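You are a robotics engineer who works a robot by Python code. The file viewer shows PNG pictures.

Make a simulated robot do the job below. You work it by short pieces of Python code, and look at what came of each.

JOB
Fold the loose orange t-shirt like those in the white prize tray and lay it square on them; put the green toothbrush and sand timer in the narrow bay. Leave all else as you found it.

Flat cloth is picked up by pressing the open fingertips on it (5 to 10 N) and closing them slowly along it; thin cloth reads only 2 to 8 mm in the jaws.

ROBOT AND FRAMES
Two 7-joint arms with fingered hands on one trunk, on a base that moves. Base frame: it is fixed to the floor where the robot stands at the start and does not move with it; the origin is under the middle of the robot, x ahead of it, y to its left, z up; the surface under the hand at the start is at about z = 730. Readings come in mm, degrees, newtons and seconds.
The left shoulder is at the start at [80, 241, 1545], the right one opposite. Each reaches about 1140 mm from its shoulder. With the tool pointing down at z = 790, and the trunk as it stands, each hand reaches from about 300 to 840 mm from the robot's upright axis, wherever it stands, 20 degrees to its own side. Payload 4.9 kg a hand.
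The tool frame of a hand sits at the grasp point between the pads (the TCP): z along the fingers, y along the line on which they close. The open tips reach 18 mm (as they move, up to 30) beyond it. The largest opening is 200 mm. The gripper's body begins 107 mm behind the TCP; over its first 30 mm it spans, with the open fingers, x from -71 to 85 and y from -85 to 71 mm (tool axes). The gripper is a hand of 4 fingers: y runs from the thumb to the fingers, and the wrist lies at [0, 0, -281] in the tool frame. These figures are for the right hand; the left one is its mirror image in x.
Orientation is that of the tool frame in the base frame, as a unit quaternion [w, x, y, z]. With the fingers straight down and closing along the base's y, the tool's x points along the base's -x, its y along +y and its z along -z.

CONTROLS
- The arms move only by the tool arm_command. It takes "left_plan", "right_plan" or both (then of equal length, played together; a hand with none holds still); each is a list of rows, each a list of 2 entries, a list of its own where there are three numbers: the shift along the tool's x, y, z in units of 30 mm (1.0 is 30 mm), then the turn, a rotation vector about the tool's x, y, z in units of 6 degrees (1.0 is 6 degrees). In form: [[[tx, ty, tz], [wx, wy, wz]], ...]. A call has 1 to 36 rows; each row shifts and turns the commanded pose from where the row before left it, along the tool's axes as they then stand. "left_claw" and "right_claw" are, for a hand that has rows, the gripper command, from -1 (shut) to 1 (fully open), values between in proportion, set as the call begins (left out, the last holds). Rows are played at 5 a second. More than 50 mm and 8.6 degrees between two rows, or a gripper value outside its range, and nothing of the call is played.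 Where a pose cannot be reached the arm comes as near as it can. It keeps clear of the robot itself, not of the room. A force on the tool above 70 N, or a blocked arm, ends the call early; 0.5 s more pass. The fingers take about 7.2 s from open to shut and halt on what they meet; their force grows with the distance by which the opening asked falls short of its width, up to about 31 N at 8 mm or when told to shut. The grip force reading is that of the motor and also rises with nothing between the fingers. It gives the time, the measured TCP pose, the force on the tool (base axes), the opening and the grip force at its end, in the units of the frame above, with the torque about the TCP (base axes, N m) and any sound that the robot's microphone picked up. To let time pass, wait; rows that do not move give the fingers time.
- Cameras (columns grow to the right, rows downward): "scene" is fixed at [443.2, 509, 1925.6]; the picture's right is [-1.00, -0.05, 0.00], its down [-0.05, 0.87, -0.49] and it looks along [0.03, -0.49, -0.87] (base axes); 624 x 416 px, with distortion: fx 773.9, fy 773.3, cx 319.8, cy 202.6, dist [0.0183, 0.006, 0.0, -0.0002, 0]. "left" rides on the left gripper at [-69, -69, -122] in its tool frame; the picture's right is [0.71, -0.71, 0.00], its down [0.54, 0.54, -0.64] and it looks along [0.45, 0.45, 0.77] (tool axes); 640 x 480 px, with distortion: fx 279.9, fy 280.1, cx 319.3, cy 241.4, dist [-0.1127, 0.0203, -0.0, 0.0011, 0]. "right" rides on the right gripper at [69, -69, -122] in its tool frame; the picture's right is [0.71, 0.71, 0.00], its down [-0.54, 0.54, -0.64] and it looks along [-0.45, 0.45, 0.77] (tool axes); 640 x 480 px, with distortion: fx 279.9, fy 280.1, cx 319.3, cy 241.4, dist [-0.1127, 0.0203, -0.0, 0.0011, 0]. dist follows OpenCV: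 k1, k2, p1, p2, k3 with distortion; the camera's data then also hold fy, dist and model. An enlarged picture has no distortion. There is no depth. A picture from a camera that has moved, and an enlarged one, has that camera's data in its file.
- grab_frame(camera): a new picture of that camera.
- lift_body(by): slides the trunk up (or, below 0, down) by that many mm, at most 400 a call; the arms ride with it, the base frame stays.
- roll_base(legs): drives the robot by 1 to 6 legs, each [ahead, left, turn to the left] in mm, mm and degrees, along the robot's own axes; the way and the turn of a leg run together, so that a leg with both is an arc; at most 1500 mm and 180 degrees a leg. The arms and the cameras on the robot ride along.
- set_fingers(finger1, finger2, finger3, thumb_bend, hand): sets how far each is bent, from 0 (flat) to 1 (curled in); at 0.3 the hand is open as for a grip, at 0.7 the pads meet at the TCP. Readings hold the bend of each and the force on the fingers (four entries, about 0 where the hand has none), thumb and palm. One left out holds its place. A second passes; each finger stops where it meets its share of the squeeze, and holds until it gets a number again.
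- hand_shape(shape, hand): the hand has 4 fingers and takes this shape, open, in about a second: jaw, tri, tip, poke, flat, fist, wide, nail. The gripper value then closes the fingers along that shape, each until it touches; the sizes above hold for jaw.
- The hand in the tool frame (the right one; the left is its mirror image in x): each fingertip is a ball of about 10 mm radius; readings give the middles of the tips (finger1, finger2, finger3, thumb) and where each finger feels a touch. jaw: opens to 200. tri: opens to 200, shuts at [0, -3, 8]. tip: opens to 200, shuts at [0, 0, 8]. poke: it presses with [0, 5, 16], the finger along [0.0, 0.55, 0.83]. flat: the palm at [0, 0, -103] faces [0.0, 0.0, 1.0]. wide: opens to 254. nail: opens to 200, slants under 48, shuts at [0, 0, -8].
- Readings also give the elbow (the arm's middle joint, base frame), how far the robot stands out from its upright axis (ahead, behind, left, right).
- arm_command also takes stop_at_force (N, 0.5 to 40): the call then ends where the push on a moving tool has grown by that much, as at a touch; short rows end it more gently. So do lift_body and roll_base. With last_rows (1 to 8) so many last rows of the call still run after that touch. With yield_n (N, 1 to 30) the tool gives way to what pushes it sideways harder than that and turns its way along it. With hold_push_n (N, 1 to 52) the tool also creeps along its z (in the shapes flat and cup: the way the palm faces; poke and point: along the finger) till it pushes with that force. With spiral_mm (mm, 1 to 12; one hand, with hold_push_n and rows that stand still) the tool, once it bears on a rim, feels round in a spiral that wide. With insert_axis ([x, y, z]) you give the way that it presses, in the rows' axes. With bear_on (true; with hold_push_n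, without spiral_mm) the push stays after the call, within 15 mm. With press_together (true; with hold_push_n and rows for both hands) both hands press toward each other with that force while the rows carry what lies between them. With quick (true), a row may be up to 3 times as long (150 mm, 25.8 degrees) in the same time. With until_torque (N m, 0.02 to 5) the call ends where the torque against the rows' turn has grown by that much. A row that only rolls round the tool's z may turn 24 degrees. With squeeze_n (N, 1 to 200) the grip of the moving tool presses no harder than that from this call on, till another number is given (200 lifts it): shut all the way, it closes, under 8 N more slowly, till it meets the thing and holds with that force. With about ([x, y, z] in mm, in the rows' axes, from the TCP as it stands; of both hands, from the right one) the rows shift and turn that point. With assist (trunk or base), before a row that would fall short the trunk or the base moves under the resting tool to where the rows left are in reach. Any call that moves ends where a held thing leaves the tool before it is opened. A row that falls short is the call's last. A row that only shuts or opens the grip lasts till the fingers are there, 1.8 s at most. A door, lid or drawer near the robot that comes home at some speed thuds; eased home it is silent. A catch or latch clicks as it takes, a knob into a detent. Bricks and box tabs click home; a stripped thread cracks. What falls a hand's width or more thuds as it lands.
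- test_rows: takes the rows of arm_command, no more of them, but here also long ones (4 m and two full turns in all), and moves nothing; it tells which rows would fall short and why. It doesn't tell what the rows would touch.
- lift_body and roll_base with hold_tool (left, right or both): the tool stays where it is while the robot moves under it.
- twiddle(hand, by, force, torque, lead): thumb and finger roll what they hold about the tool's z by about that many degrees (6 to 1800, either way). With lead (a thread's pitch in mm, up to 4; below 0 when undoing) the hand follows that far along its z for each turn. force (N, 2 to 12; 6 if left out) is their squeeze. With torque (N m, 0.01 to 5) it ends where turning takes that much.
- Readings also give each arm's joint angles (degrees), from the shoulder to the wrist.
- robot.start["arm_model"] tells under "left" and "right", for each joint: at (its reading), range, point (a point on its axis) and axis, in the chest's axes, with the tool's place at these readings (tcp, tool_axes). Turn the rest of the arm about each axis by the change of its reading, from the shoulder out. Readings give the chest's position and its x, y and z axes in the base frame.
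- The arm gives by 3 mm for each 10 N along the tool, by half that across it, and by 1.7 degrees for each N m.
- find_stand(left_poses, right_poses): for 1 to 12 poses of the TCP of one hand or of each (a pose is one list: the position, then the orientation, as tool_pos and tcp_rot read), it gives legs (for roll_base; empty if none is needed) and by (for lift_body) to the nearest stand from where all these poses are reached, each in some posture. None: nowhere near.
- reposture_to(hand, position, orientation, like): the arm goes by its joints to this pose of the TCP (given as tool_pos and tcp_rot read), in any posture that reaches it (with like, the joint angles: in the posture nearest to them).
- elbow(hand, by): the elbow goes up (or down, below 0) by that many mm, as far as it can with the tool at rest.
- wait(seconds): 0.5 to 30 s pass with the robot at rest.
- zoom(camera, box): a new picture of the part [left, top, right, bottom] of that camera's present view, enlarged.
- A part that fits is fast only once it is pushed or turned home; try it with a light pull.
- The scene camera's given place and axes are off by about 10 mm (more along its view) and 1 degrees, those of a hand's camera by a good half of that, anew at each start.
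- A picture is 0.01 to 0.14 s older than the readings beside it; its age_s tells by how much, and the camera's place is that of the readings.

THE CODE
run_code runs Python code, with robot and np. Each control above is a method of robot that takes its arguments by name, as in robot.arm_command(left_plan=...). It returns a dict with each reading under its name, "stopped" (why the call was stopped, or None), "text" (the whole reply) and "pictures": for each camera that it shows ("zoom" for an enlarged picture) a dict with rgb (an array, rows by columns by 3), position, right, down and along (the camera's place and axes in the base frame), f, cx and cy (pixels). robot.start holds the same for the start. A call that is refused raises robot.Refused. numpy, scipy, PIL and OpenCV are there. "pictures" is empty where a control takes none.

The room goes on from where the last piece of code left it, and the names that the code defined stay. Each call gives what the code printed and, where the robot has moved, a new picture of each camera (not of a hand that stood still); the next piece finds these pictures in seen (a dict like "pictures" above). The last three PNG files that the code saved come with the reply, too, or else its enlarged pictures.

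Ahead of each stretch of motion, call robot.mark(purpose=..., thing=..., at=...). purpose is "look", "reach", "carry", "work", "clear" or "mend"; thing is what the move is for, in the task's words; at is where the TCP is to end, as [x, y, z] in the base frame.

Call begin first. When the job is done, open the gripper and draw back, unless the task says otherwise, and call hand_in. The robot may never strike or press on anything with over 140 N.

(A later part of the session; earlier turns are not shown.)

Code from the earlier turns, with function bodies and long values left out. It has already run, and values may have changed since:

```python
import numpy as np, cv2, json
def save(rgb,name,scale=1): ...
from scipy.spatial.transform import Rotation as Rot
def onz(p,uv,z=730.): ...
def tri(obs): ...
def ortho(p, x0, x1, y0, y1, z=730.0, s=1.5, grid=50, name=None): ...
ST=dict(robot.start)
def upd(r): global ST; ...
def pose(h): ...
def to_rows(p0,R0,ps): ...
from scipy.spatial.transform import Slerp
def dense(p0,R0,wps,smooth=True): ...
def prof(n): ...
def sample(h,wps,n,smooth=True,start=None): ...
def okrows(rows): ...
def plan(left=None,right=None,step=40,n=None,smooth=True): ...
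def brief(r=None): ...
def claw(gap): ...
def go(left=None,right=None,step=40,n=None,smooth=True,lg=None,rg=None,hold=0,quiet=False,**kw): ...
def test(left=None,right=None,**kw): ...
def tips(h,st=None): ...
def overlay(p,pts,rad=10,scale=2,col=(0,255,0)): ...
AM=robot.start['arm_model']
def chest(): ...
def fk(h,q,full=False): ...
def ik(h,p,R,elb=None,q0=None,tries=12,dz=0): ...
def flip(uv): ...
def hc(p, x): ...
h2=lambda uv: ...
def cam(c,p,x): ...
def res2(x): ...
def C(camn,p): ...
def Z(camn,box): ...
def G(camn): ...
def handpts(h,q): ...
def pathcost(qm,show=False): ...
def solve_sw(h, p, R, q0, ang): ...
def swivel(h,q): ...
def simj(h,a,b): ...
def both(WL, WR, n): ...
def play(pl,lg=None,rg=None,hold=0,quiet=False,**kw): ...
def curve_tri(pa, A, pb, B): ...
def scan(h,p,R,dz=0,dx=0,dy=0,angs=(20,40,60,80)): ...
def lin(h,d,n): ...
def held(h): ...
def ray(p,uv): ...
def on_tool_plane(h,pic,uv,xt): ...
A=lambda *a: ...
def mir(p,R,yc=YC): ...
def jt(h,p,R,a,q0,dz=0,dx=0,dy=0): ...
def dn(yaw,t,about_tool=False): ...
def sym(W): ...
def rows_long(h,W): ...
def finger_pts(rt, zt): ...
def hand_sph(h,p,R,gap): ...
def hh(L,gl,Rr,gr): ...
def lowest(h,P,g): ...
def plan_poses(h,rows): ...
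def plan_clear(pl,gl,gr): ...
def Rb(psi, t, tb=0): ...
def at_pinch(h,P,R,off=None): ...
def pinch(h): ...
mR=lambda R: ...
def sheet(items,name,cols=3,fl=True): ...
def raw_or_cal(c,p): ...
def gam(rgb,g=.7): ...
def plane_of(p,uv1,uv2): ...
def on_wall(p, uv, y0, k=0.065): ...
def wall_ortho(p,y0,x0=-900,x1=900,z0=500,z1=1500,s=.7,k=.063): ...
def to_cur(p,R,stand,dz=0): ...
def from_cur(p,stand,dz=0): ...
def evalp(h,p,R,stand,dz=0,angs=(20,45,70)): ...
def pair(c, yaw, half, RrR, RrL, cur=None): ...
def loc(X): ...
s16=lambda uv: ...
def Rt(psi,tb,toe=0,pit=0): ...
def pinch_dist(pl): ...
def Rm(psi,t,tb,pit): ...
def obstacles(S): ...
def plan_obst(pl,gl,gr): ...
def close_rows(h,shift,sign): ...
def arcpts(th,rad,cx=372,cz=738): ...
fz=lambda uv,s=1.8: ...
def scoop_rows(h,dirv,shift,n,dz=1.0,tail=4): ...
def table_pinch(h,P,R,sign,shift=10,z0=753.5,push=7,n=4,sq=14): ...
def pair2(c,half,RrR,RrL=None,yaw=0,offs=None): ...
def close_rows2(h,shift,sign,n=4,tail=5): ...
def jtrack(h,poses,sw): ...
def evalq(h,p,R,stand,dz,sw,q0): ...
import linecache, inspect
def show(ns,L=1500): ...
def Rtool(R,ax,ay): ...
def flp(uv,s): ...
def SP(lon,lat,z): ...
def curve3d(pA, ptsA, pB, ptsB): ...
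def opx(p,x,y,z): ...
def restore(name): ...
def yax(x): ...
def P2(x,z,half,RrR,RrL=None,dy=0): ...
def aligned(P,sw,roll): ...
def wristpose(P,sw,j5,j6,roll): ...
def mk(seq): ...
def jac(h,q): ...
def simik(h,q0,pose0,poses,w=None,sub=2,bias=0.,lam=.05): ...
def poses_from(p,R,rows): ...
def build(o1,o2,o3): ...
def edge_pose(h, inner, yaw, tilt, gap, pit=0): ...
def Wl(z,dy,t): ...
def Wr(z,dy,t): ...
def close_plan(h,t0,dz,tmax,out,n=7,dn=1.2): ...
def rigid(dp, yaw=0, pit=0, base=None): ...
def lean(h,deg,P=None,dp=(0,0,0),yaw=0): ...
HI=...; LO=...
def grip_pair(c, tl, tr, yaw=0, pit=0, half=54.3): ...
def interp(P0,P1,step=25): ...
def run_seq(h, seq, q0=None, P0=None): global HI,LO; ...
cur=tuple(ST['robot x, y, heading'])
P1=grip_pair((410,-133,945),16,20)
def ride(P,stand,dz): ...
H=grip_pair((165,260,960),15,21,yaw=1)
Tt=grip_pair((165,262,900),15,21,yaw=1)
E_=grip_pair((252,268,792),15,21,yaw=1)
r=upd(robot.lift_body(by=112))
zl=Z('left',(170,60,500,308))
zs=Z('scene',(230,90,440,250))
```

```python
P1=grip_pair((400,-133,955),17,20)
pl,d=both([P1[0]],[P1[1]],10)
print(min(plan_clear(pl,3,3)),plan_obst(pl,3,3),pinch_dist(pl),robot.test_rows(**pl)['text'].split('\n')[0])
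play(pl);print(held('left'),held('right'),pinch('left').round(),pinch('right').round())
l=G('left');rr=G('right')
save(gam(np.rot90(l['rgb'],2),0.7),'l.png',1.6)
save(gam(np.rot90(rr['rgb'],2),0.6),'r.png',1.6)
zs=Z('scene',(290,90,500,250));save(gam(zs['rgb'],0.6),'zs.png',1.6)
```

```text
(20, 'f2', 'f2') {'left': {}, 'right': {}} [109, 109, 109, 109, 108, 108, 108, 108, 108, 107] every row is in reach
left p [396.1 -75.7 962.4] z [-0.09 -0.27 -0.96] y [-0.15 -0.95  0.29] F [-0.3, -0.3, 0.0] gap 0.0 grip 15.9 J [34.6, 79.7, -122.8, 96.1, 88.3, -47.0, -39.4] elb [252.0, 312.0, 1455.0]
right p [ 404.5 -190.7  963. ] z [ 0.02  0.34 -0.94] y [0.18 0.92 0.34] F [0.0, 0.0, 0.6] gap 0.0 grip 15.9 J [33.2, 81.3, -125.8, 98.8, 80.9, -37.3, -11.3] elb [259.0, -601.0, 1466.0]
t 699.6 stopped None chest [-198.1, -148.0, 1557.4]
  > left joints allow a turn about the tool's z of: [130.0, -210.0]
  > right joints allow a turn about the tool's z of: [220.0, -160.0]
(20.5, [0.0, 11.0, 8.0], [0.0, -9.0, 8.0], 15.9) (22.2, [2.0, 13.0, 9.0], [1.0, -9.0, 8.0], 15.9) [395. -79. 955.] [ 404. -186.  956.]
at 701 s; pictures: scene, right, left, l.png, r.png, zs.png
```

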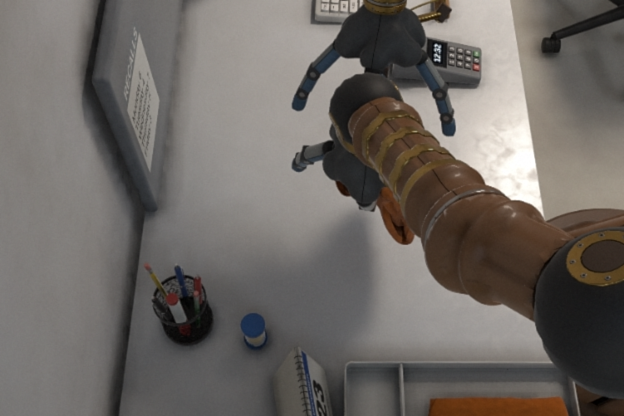

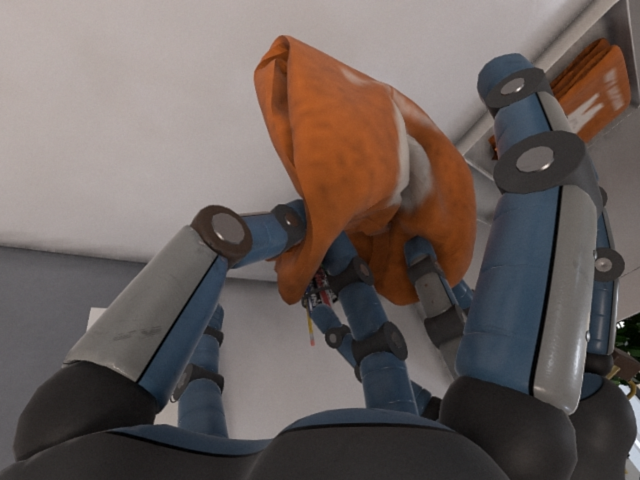

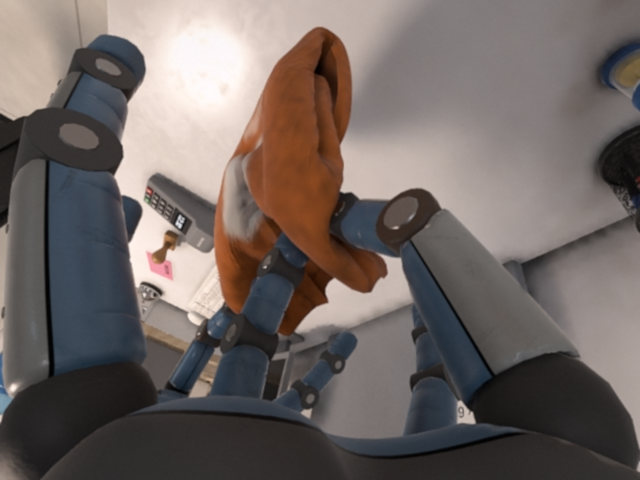

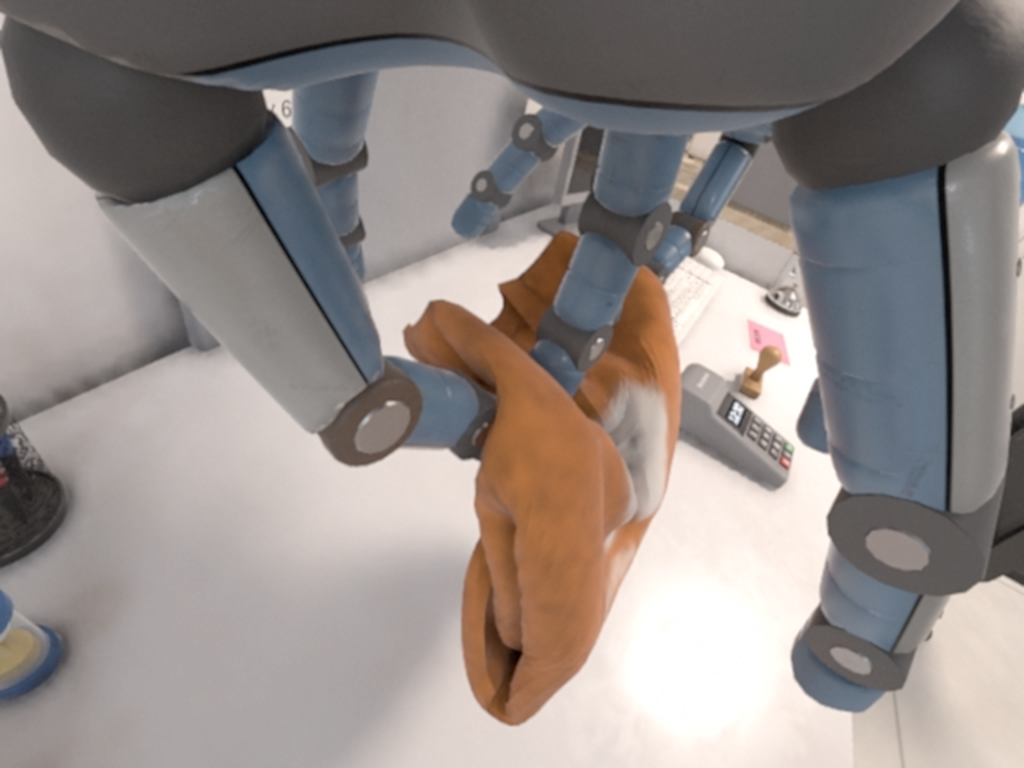

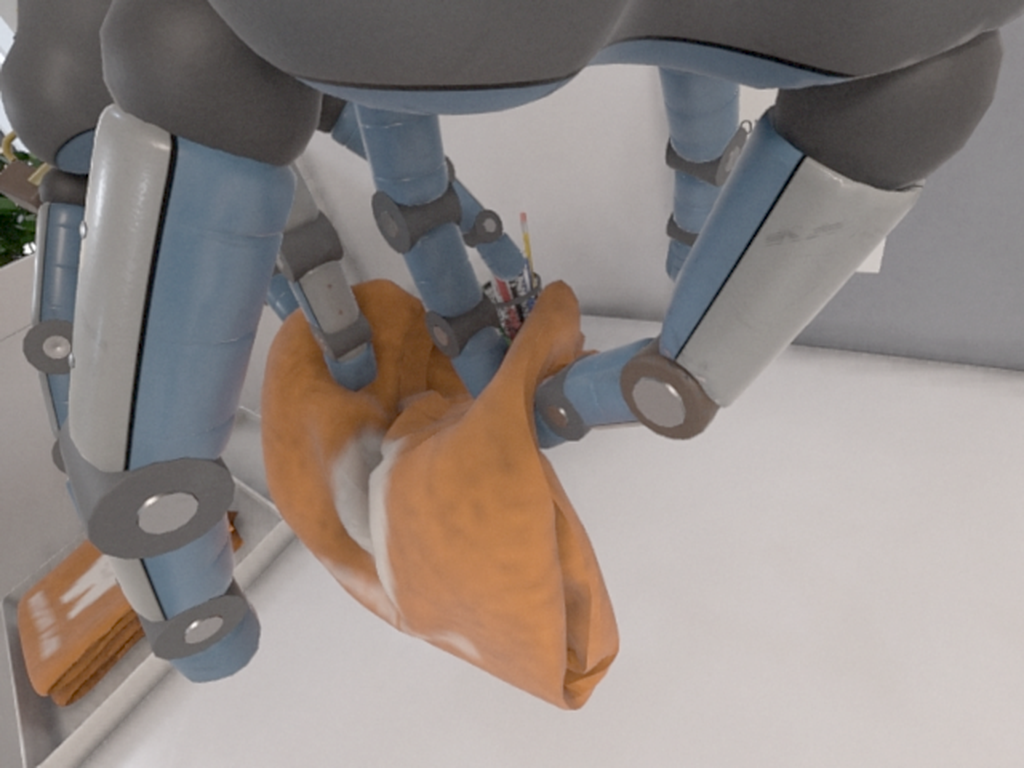

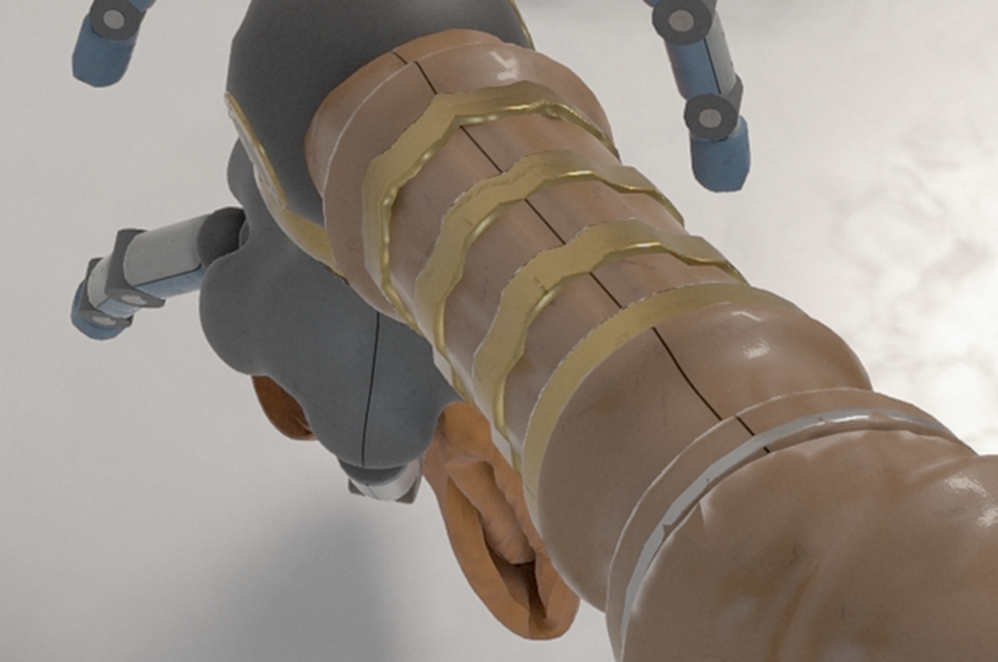

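```python
X,e=tri([(l,[fz((512,722),1.6)]),(zs,[(545/1.6,636/1.6)])]);print('left fold corner',X.round(),np.round(e,1),'rel',(X-pinch('left')).round())
for z in (820,835,850): print(z,onz(rr,[fz((575,708),1.6),fz((400,630),1.6)],z).round().tolist())
cur=tuple(ST['robot x, y, heading'])
for th in (10,20,25,30,35):
    st=(cur[0],cur[1],th)
    PP=[ride(pose(h),st,0) for h in('left','right')]
    S=np.concatenate([hand_sph('left',*PP[0],3)[0],hand_sph('right',*PP[1],3)[0]])
    pk=np.array([[*from_cur(p,st),5] for p in (X,X+A(15,-175,0),A(440,-60,900),A(440,-200,900),A(470,-100,940),A(470,-170,940),A(400,-133,830))])
    print(th,{k:v for k,v in obstacles(S).items() if v<100},{k:v for k,v in obstacles(pk).items() if v<80},from_cur(ST['left_elbow'],st).round(),from_cur((pinch('left')+pinch('right'))/2,st).round())
```

```text
left fold corner [338. -37. 833.] [2.5 2.5] rel [ -57.   42. -122.]
820 [[348.0, -215.0, 820.0], [328.0, -109.0, 820.0]]
835 [[346.0, -220.0, 835.0], [328.0, -120.0, 835.0]]
850 [[344.0, -224.0, 850.0], [327.0, -131.0, 850.0]]
10 {} {} [ 167.  383. 1455.] [388. -29. 955.]
20 {'caltop': 61} {'tray': 70, 'stack': 57, 'caltop': 78} [  69.  440. 1455.] [358.  72. 955.]
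25 {'caltop': 73} {'tray': 67, 'stack': 49, 'caltop': 79} [  17.  462. 1455.] [337. 121. 955.]
30 {'caltop': 60} {'tray': 67, 'stack': 46} [ -37.  480. 1455.] [312. 167. 955.]
35 {'caltop': 72} {'tray': 67, 'stack': 46} [ -92.  492. 1455.] [282. 211. 955.]
at 701 s; pictures: none, as the robot has not moved
```

```python
r=upd(robot.roll_base(legs=[[0,0,34.5]]));brief(r);print(ST['robot x, y, heading'])
print(held('left'),held('right'),pinch('left').round(),pinch('right').round())
l=G('left');rr=G('right')
save(gam(np.rot90(l['rgb'],2),0.7),'l.png',1.6)
save(gam(np.rot90(rr['rgb'],2),0.6),'r.png',1.6)
```

```text
left p [252.3 249.1 962.7] z [ 0.09 -0.28 -0.96] y [ 0.4  -0.87  0.29] F [-0.6, 0.5, -0.3] gap 0.0 grip 16.4 J [34.9, 79.6, -122.8, 96.3, 87.9, -46.5, -39.3] elb [-87.0, 491.0, 1455.0]
right p [323.6 158.7 962.9] z [-0.18  0.3  -0.94] y [-0.37  0.86  0.34] F [1.1, -1.5, -0.5] gap 0.0 grip 16.0 J [33.3, 81.4, -125.9, 99.1, 80.0, -37.1, -10.6] elb [433.0, -262.0, 1466.0]
t 702.9 stopped None chest [-198.9, -144.5, 1557.4]
[-208.3, -147.4, 34.1]
(20.6, [-2.0, 11.0, 8.0], [0.0, -9.0, 8.0], 16.4) (22.5, [-1.0, 13.0, 9.0], [1.0, -9.0, 8.0], 16.0) [253. 246. 955.] [322. 163. 956.]
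at 703 s; pictures: scene, right, left, l.png, r.png
```

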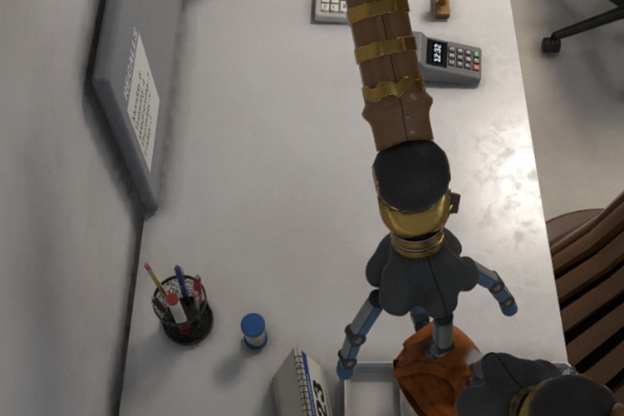

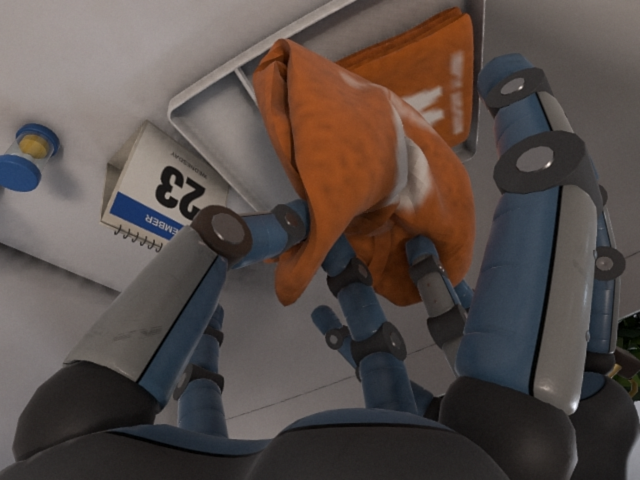

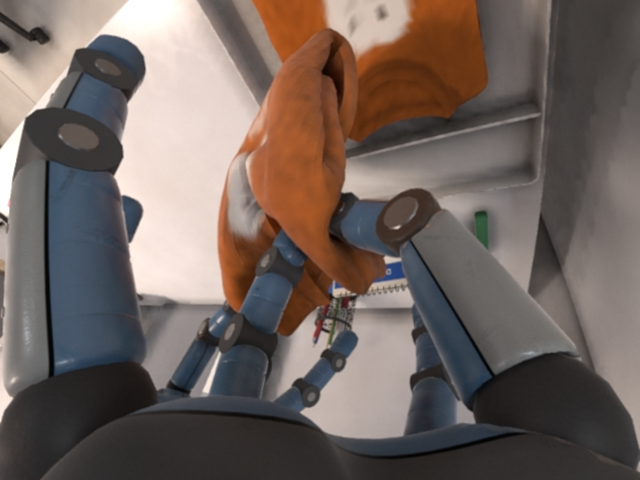

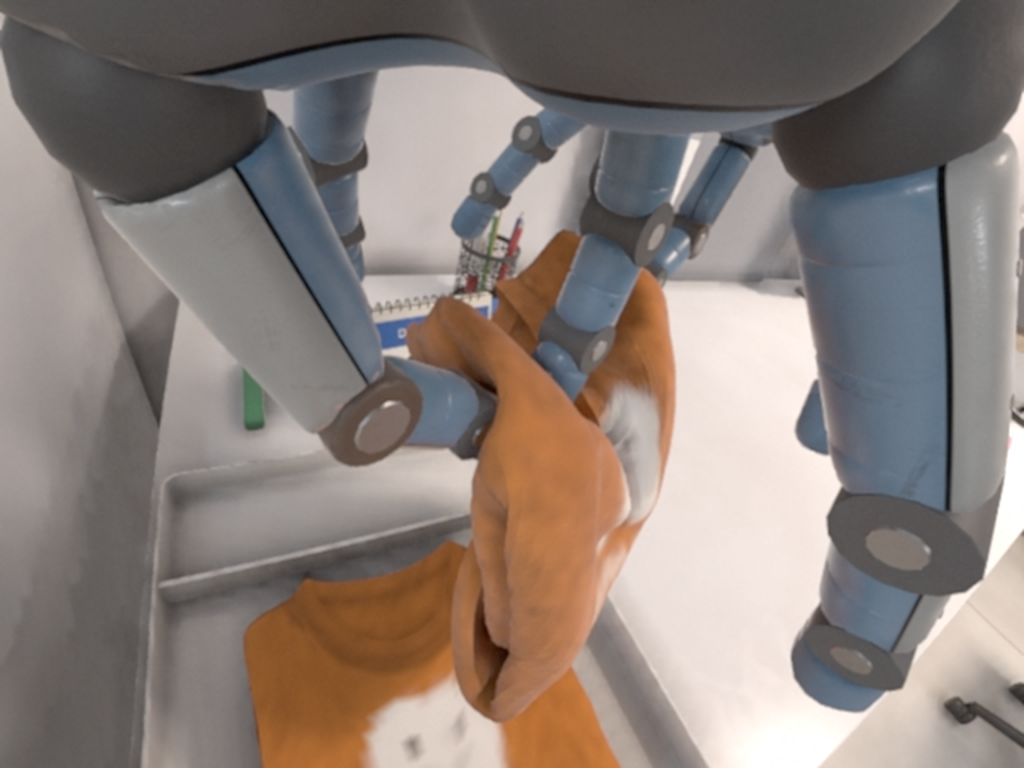

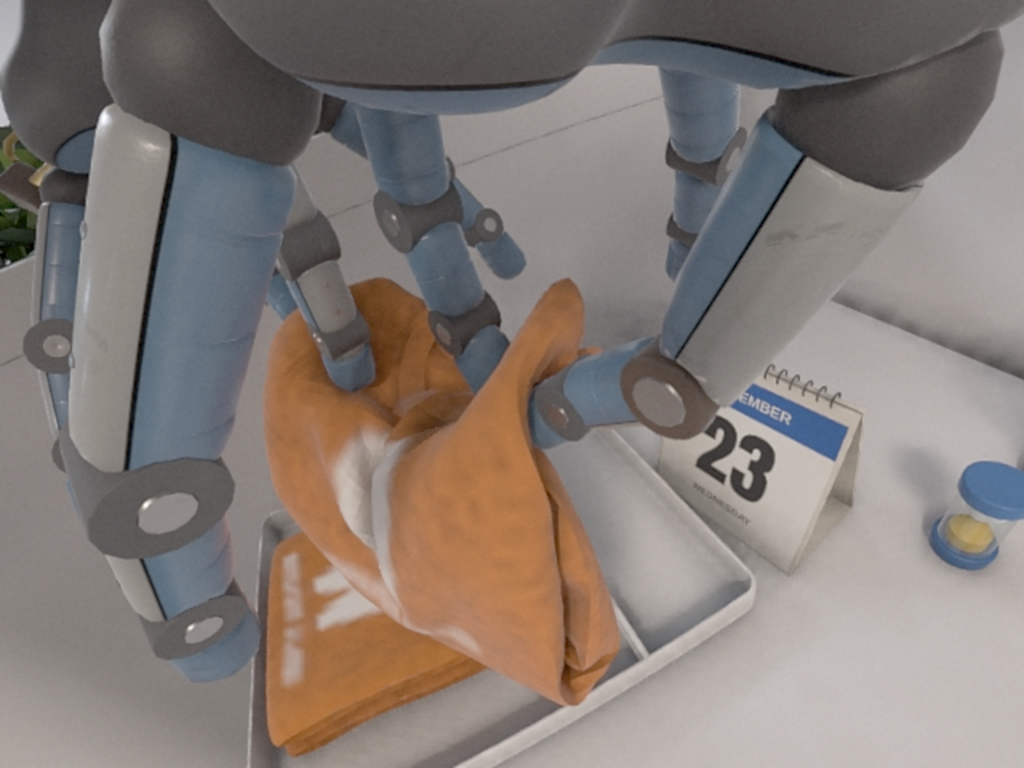

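```python
for z in (765,777):
    print(z,'L',onz(l,[fz(u,1.6) for u in((245,635),(305,580),(447,543),(262,765),(570,668),(618,765))],z).round().tolist())
    print(z,'R',onz(rr,[fz(u,1.6) for u in((272,738),(275,548),(268,640),(380,695),(465,655))],z).round().tolist())
save(gam(ortho(l,60,440,110,430,z=775,s=3,grid=20),0.8),'o1.png')
save(gam(ortho(rr,60,440,110,430,z=775,s=3,grid=20),0.7),'o2.png')
lS,rS=l,rr
```

```text
765 L [[279.0, 363.0, 765.0], [305.0, 327.0, 765.0], [310.0, 230.0, 765.0], [210.0, 357.0, 765.0], [204.0, 180.0, 765.0], [146.0, 176.0, 765.0]]
765 R [[98.0, 183.0, 765.0], [86.0, 350.0, 765.0], [88.0, 257.0, 765.0], [175.0, 181.0, 765.0], [236.0, 182.0, 765.0]]
777 L [[274.0, 361.0, 777.0], [299.0, 326.0, 777.0], [304.0, 233.0, 777.0], [208.0, 355.0, 777.0], [203.0, 185.0, 777.0], [147.0, 182.0, 777.0]]
777 R [[106.0, 176.0, 777.0], [95.0, 337.0, 777.0], [97.0, 247.0, 777.0], [181.0, 175.0, 777.0], [239.0, 176.0, 777.0]]
at 703 s; pictures: o1.png, o2.png
```

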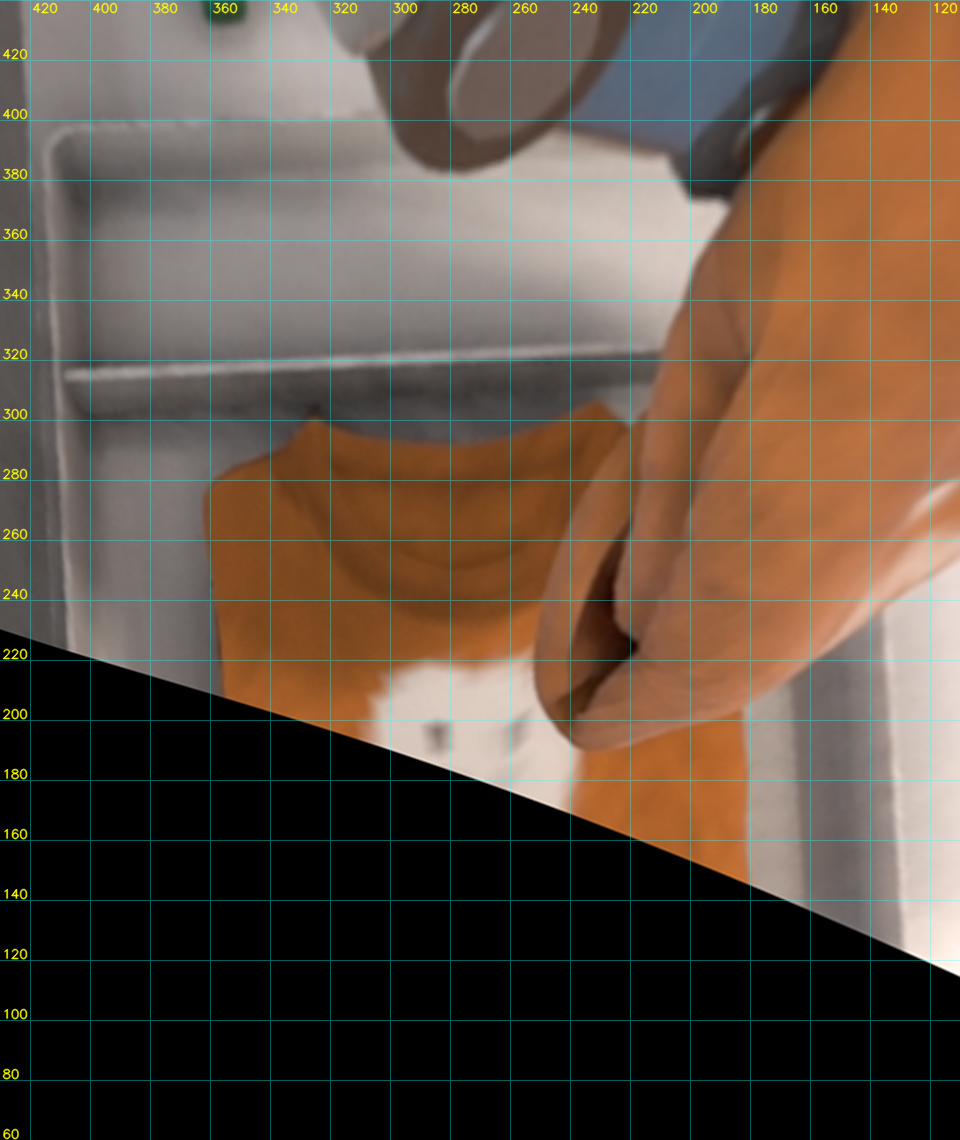

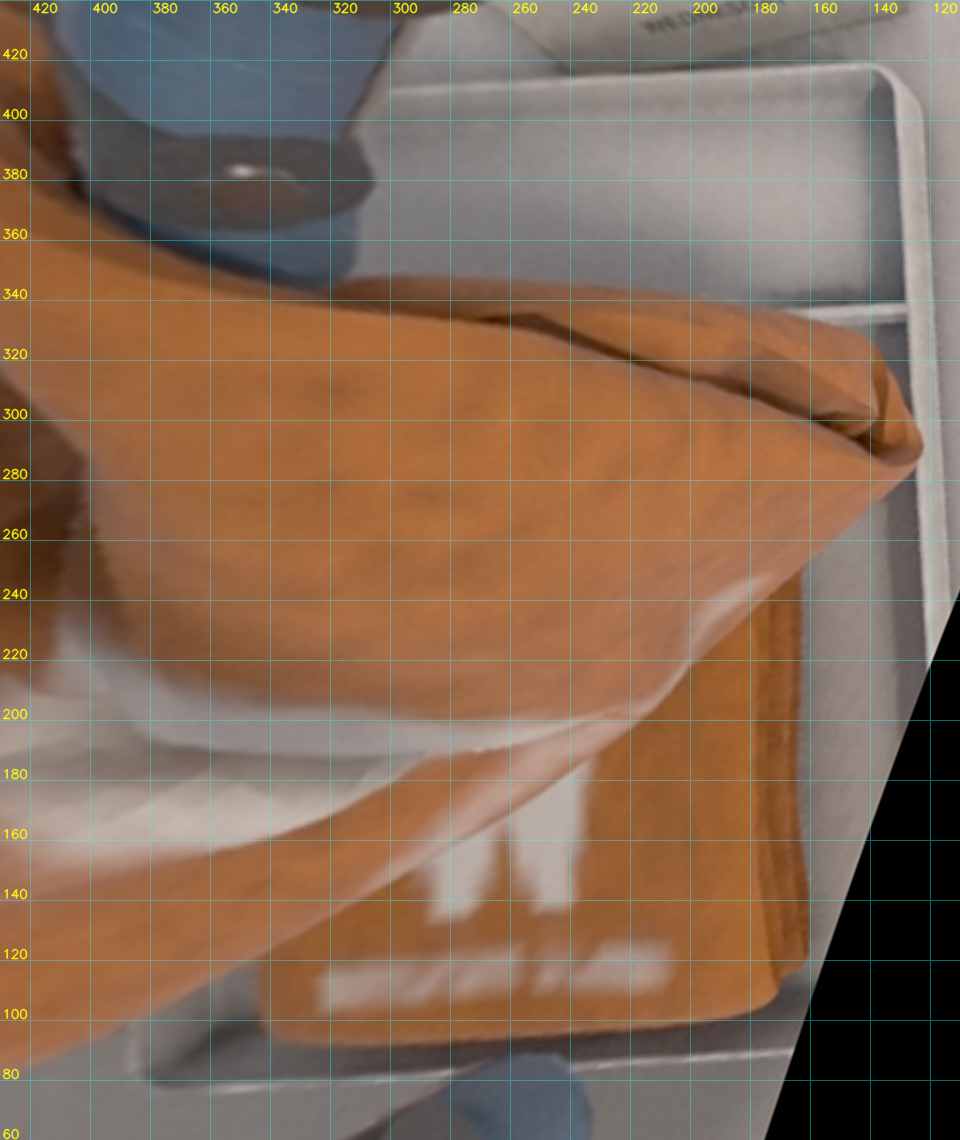

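```python
cur=tuple(ST['robot x, y, heading'])
Wp=[grip_pair((225,240,955),16.5,20,yaw=17),grip_pair((170,262,945),16,20,yaw=4),grip_pair((160,265,918),16,20,yaw=1.5)]
Wl_=[grip_pair(c,16,20,yaw=1.5) for c in((170,266,900),(195,268,887),(221,270,860),(238,271,825),(244,272,800))]
def arm_clear(h,q):
    pts=fk(h,np.array(q,float),True)[2];el,wr=pts[3],pts[5]
    o=[]
    for f in np.linspace(0,1,9):
        p=el+(wr-el)*f;rad=65-10*f
        dy=490+.063*p[0]-p[1];
        dwall=np.hypot(max(dy,0),max(p[2]-1060,0))-rad; dpl=np.hypot(max(dy-15,0),max(p[2]-1210,0))-rad
        o.append((dwall,dpl))
    return np.min(o,axis=0).round().tolist()
for i,h in enumerate(('left','right')):
    for o in run_seq(h,[(w[i],cur,0) for w in Wp+Wl_]): print(h[0],o,arm_clear(h,o['q']) if h=='left' else '')
pl,d=both([w[0] for w in Wp],[w[1] for w in Wp],16)
print(len(pl['left_plan']),min(plan_clear(pl,3,3)),plan_obst(pl,3,3),pinch_dist(pl),robot.test_rows(**pl)['text'].split('\n')[0])
pl2,d=both([w[0] for w in Wp+Wl_],[w[1] for w in Wp+Wl_],30)
print(plan_obst(pl2,3,3),robot.test_rows(**pl2)['text'].split('\n')[0])
```

```text
l {'q': [39, 81, -124, 96, 94, -51, -64], 'm': 23, 'err': 0.0, 'el': [-114, 506, 1464], 'wall': 999, 'j6': 47} [165.0, 56.0]
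l {'q': [42, 82, -126, 97, 94, -53, -79], 'm': 21, 'err': 0.0, 'el': [-137, 515, 1471], 'wall': 999, 'j6': 52} [147.0, 34.0]
l {'q': [42, 80, -127, 95, 93, -52, -83], 'm': 20, 'err': 0.0, 'el': [-138, 512, 1455], 'wall': 999, 'j6': 52} [126.0, 22.0]
l {'q': [41, 78, -127, 91, 93, -52, -85], 'm': 20, 'err': 0.0, 'el': [-132, 506, 1440], 'wall': 999, 'j6': 52} [107.0, 9.0]
l {'q': [38, 76, -126, 86, 95, -53, -87], 'm': 21, 'err': 0.0, 'el': [-111, 494, 1425], 'wall': 999, 'j6': 52} [98.0, 7.0]
l {'q': [34, 73, -125, 78, 96, -53, -91], 'm': 22, 'err': 0.0, 'el': [-86, 475, 1404], 'wall': 999, 'j6': 53} [79.0, 3.0]
l {'q': [31, 69, -124, 70, 97, -53, -95], 'm': 22, 'err': 0.0, 'el': [-71, 454, 1375], 'wall': 999, 'j6': 53} [57.0, -1.0]
l {'q': [29, 66, -123, 65, 98, -53, -98], 'm': 23, 'err': 0.0, 'el': [-63, 437, 1355], 'wall': 999, 'j6': 53} [51.0, 1.0]
r {'q': [31, 75, -123, 107, 55, -46, 29], 'm': 21, 'err': 0.0, 'el': [421, -243, 1419], 'wall': 999, 'j6': 37} 
r {'q': [28, 66, -120, 110, 41, -58, 51], 'm': 25, 'err': 0.0, 'el': [391, -223, 1356], 'wall': 999, 'j6': 49} 
r {'q': [27, 63, -121, 108, 37, -59, 54], 'm': 26, 'err': 0.0, 'el': [378, -218, 1335], 'wall': 999, 'j6': 58} 
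r {'q': [27, 62, -122, 105, 37, -57, 53], 'm': 25, 'err': 0.0, 'el': [374, -219, 1328], 'wall': 999, 'j6': 57} 
r {'q': [27, 62, -122, 102, 39, -54, 50], 'm': 25, 'err': 0.0, 'el': [374, -219, 1328], 'wall': 999, 'j6': 54} 
r {'q': [27, 61, -123, 97, 40, -50, 47], 'm': 24, 'err': 0.0, 'el': [370, -220, 1320], 'wall': 999, 'j6': 50} 
r {'q': [26, 59, -124, 91, 41, -46, 44], 'm': 23, 'err': 0.0, 'el': [360, -215, 1307], 'wall': 999, 'j6': 46} 
r {'q': [25, 57, -124, 87, 41, -43, 43], 'm': 23, 'err': 0.0, 'el': [349, -210, 1294], 'wall': 999, 'j6': 43} 
16 (18, 'f2', 'f2') {'left': {'wall': 40}, 'right': {'caltop': 72}} [108, 108, 108, 108, 108, 108, 108, 108, 108, 108, 108, 108, 108, 108, 108, 108] every row is in reach
{'left': {'tray': 29, 'stack': 8, 'cal': 69, 'wall': 38, 'table': 56}, 'right': {'tray': 28, 'stack': 7, 'cal': 55, 'calmid': 75, 'caltop': 72, 'table': 55}} every row is in reach
at 703 s; pictures: scene
```

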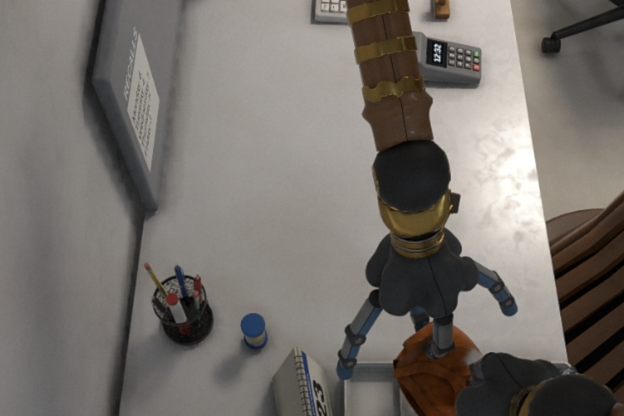

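```python
for tl,tr in((13,25),(12,26),(11,27)):
    g=grip_pair((244,272,800),tl,tr,yaw=1.5);o=run_seq('left',[(w[0],cur,0) for w in Wp+[g]])[-1]
    print(tl,tr,hh(g[0],3,g[1],3),hh(g[0],20,g[1],20),hh(g[0],30,g[1],30),arm_clear('left',o['q']))
Wp=[grip_pair((225,240,955),15,22,yaw=17),grip_pair((170,262,945),13,24,yaw=4),grip_pair((160,265,918),12.5,25,yaw=1.5)]
pl,d=both([w[0] for w in Wp],[w[1] for w in Wp],16)
c=min(plan_clear(pl,3,3));print(c,plan_obst(pl,3,3))
if c[0]>8:
    play(pl);print(held('left'),held('right'),pinch('left').round(),pinch('right').round())
    l=G('left');rr=G('right')
    save(gam(np.rot90(l['rgb'],2),0.7),'l.png',1.6)
    save(gam(np.rot90(rr['rgb'],2),0.6),'r.png',1.6)
```

```text
13 25 (21, 'f2', 'f2') (14, 'f2', 'f2') (10, 'f2', 'f2') [67.0, 11.0]
12 26 (22, 'f2', 'f2') (14, 'f2', 'f2') (11, 'f2', 'f2') [70.0, 12.0]
11 27 (22, 'f2', 'f2') (15, 'f2', 'f2') (11, 'f2', 'f2') [75.0, 14.0]
(19, 'f2', 'f2') {'left': {'wall': 46}, 'right': {'caltop': 72}}
left p [154.2 322.4 926.1] z [-0.08 -0.21 -0.97] y [-0.13 -0.97  0.22] F [0.2, 0.4, 1.4] gap 0.0 grip 16.6 J [40.5, 80.3, -128.5, 96.1, 89.0, -52.3, -77.3] elb [-129.0, 508.0, 1457.0]
right p [165.3 207.2 925.8] z [ 0.02  0.42 -0.91] y [0.15 0.89 0.42] F [-0.5, 1.1, 1.5] gap 0.0 grip 15.5 J [31.4, 58.9, -121.2, 109.8, 30.0, -57.7, 53.4] elb [365.0, -249.0, 1309.0]
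t 707.3 stopped None chest [-200.9, -143.5, 1557.6]
  > left joints allow a turn about the tool's z of: [90.0, -250.0]
  > right joints allow a turn about the tool's z of: [180.0, -280.0]
(20.3, [-0.0, 11.0, 9.0], [0.0, -9.0, 8.0], 16.6) (22.4, [0.0, 13.0, 9.0], [1.0, -9.0, 8.0], 15.5) [153. 320. 918.] [165. 213. 919.]
at 707 s; pictures: scene, right, left, l.png, r.png
```

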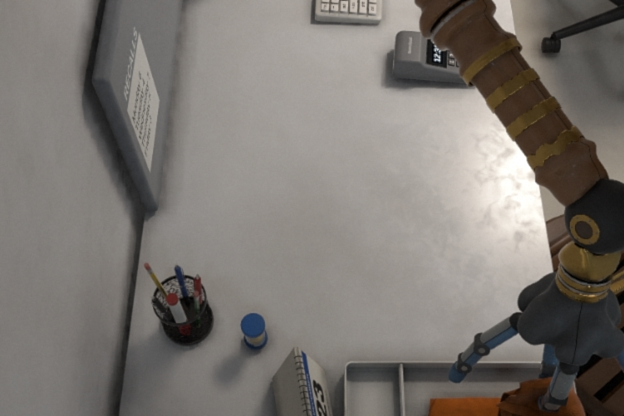

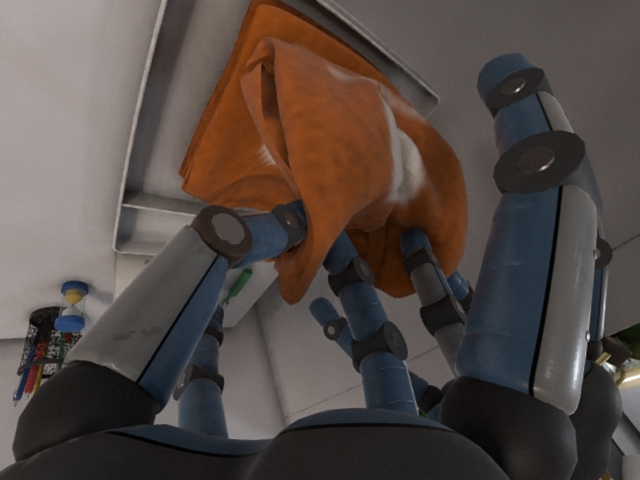

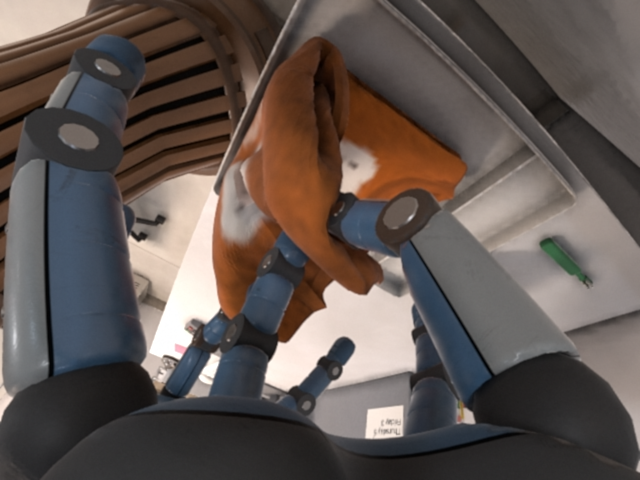

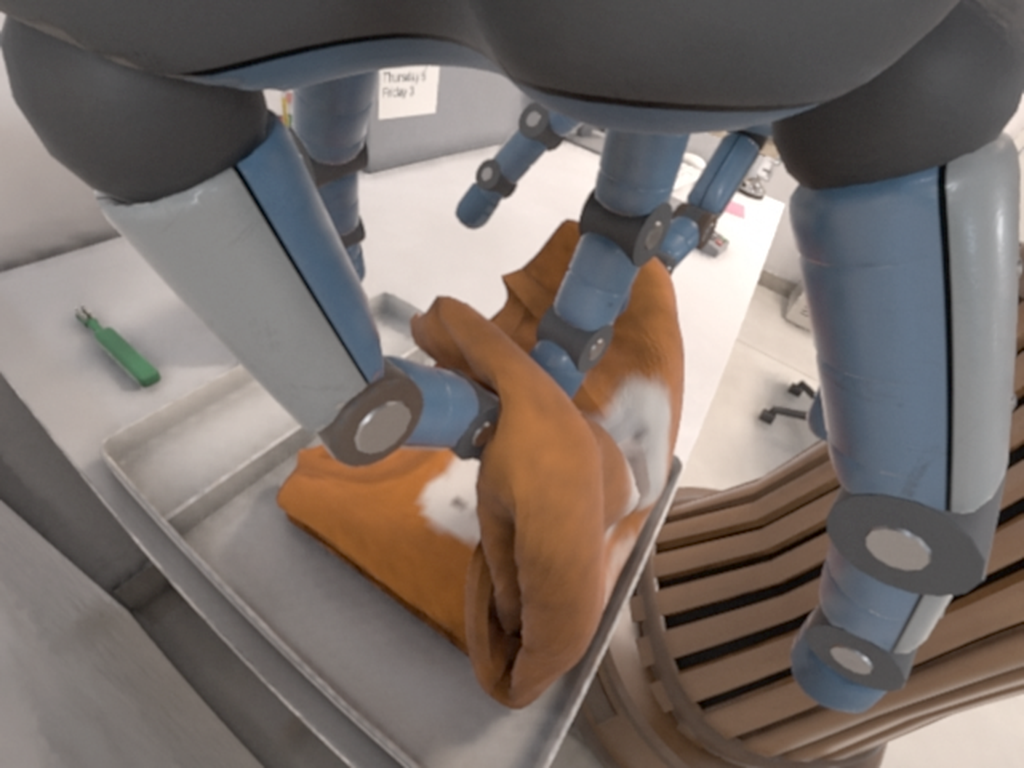

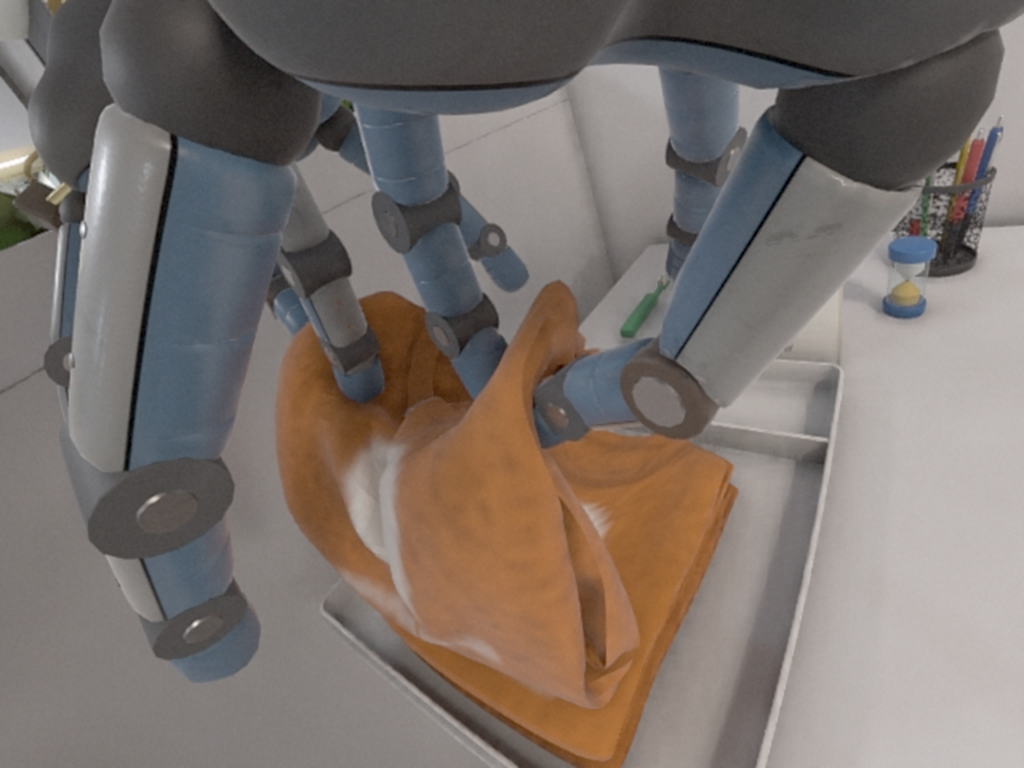

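```python
for z in (778,785,795,805):
    a=onz(l,[fz((515,707),1.6)],z)[0];b=onz(rr,[fz((597,708),1.6),fz((500,675),1.6),fz((420,640),1.6)],z)
    print(z,'L',a.round(),round(np.linalg.norm(a-pinch('left'))),'R',b.round().tolist(),round(np.linalg.norm(b[0]-pinch('right'))))
print('stack R',onz(rr,[fz(u,1.6) for u in((610,762),(730,463),(420,655),(500,712))],775).round().tolist())
print('stack L',onz(l,[fz(u,1.6) for u in((280,495),(400,595),(465,645))],775).round().tolist())
for k,a,b in[('tb end',(150,378),(627,331)),('tb head',(82,314),(664,282)),('eye',(460,502),(590,512))]:
    X,e=tri([(l,[fz(a,1.6)]),(rr,[fz(b,1.6)])]);print(k,X.round(),np.round(e,1))
lT,rT=l,rr
zb=Z('left',(500,205,630,303));save(gam(np.rot90(zb['rgb'],2),0.9),'zb.png',1.4)
zr=Z('right',(200,0,440,180));save(gam(np.rot90(zr['rgb'],2),0.6),'zr.png',1.6)
```

```text
778 L [ 95. 357. 778.] 156 R [[117.0, 186.0, 778.0], [105.0, 237.0, 778.0], [93.0, 292.0, 778.0]] 151
785 L [ 96. 359. 785.] 150 R [[116.0, 184.0, 785.0], [104.0, 233.0, 785.0], [93.0, 287.0, 785.0]] 145
795 L [ 96. 361. 795.] 142 R [[115.0, 180.0, 795.0], [103.0, 227.0, 795.0], [92.0, 278.0, 795.0]] 137
805 L [ 97. 364. 805.] 134 R [[113.0, 177.0, 805.0], [102.0, 222.0, 805.0], [92.0, 270.0, 805.0]] 130
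stack R [[102.0, 171.0, 775.0], [284.0, 183.0, 775.0], [87.0, 288.0, 775.0], [91.0, 227.0, 775.0]]
stack L [[276.0, 358.0, 775.0], [178.0, 352.0, 775.0], [134.0, 349.0, 775.0]]
tb end [473. 360. 741.] [2.5 2.5]
tb head [604. 369. 738.] [1.3 1.3]
eye [214. 265. 750.] [14. 14.]
at 707 s; pictures: zb.png, zr.png
```

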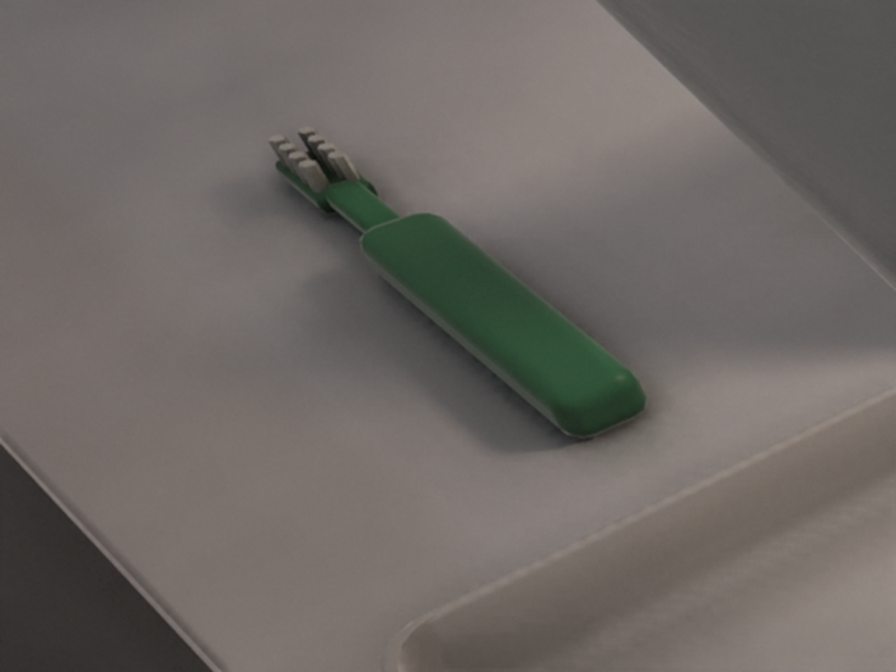

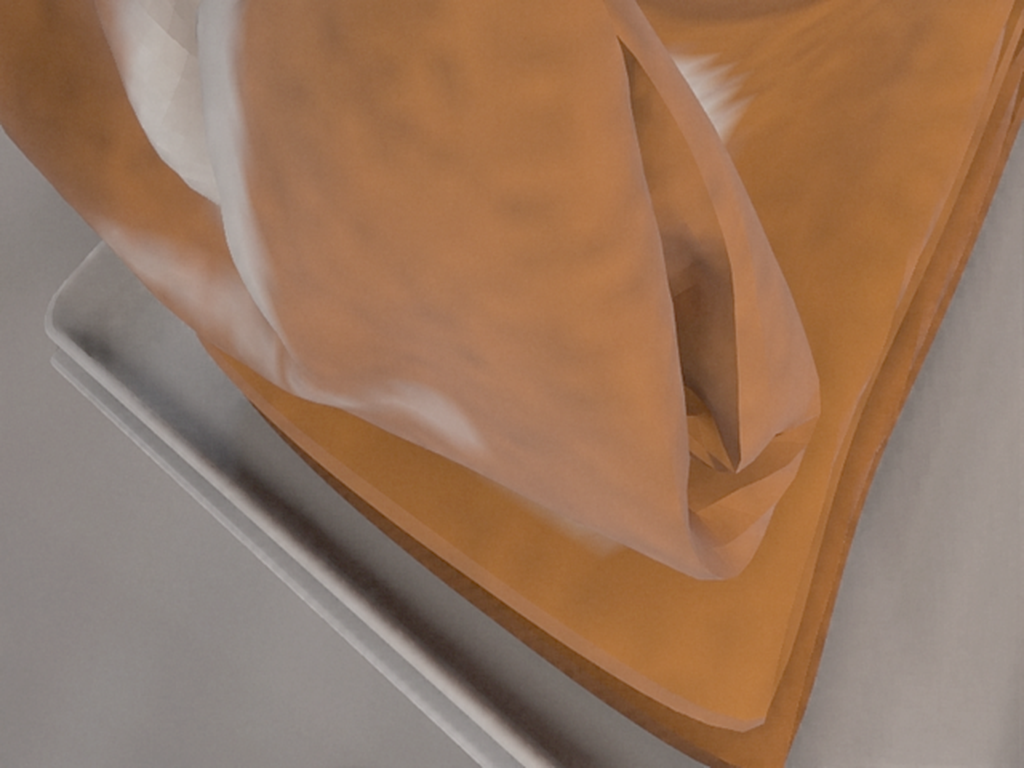

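```python
path=[((153,256,910),0.3),((153,256,900),0),((176,258,893),0.3),((199,261,880),0.7),((218,264,863),1),((233,267,841),1.2),((240,269,824),1.3)]
Wl_=[grip_pair(c,12.5,25,yaw=y) for c,y in path]
pl,d=both([w[0] for w in Wl_],[w[1] for w in Wl_],16)
print(min(plan_clear(pl,3,3)),plan_obst(pl,3,3))
play(pl);print(held('left'),held('right'),pinch('left').round(),pinch('right').round())
l=G('left');rr=G('right')
save(gam(np.rot90(l['rgb'],2),0.7),'l.png',1.6)
save(gam(np.rot90(rr['rgb'],2),0.6),'r.png',1.6)
```

```text
(21, 'f2', 'f2') {'left': {'tray': 53, 'stack': 32, 'cal': 78, 'wall': 47}, 'right': {'tray': 51, 'stack': 30, 'cal': 66, 'calmid': 79, 'table': 78}}
left p [235.6 326.  832.5] z [-0.07 -0.2  -0.98] y [-0.14 -0.97  0.21] F [0.4, 0.9, 0.2] gap 0.0 grip 16.2 J [29.2, 69.0, -125.2, 71.4, 93.1, -52.2, -89.0] elb [-62.0, 446.0, 1375.0]
right p [246.1 210.9 831.4] z [ 0.03  0.42 -0.91] y [0.16 0.89 0.42] F [0.6, -0.1, 0.6] gap 0.0 grip 16.3 J [30.8, 57.6, -124.2, 92.3, 33.4, -42.3, 46.1] elb [358.0, -247.0, 1298.0]
t 711.6 stopped None chest [-200.1, -143.6, 1557.0]
  > left joints allow a turn about the tool's z of: [80.0, -270.0]
  > right joints allow a turn about the tool's z of: [190.0, -260.0]
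(20.3, [-0.0, 11.0, 9.0], [0.0, -9.0, 8.0], 16.2) (22.4, [0.0, 13.0, 9.0], [1.0, -9.0, 8.0], 16.3) [235. 323. 825.] [246. 216. 824.]
at 712 s; pictures: scene, right, left, l.png, r.png
```

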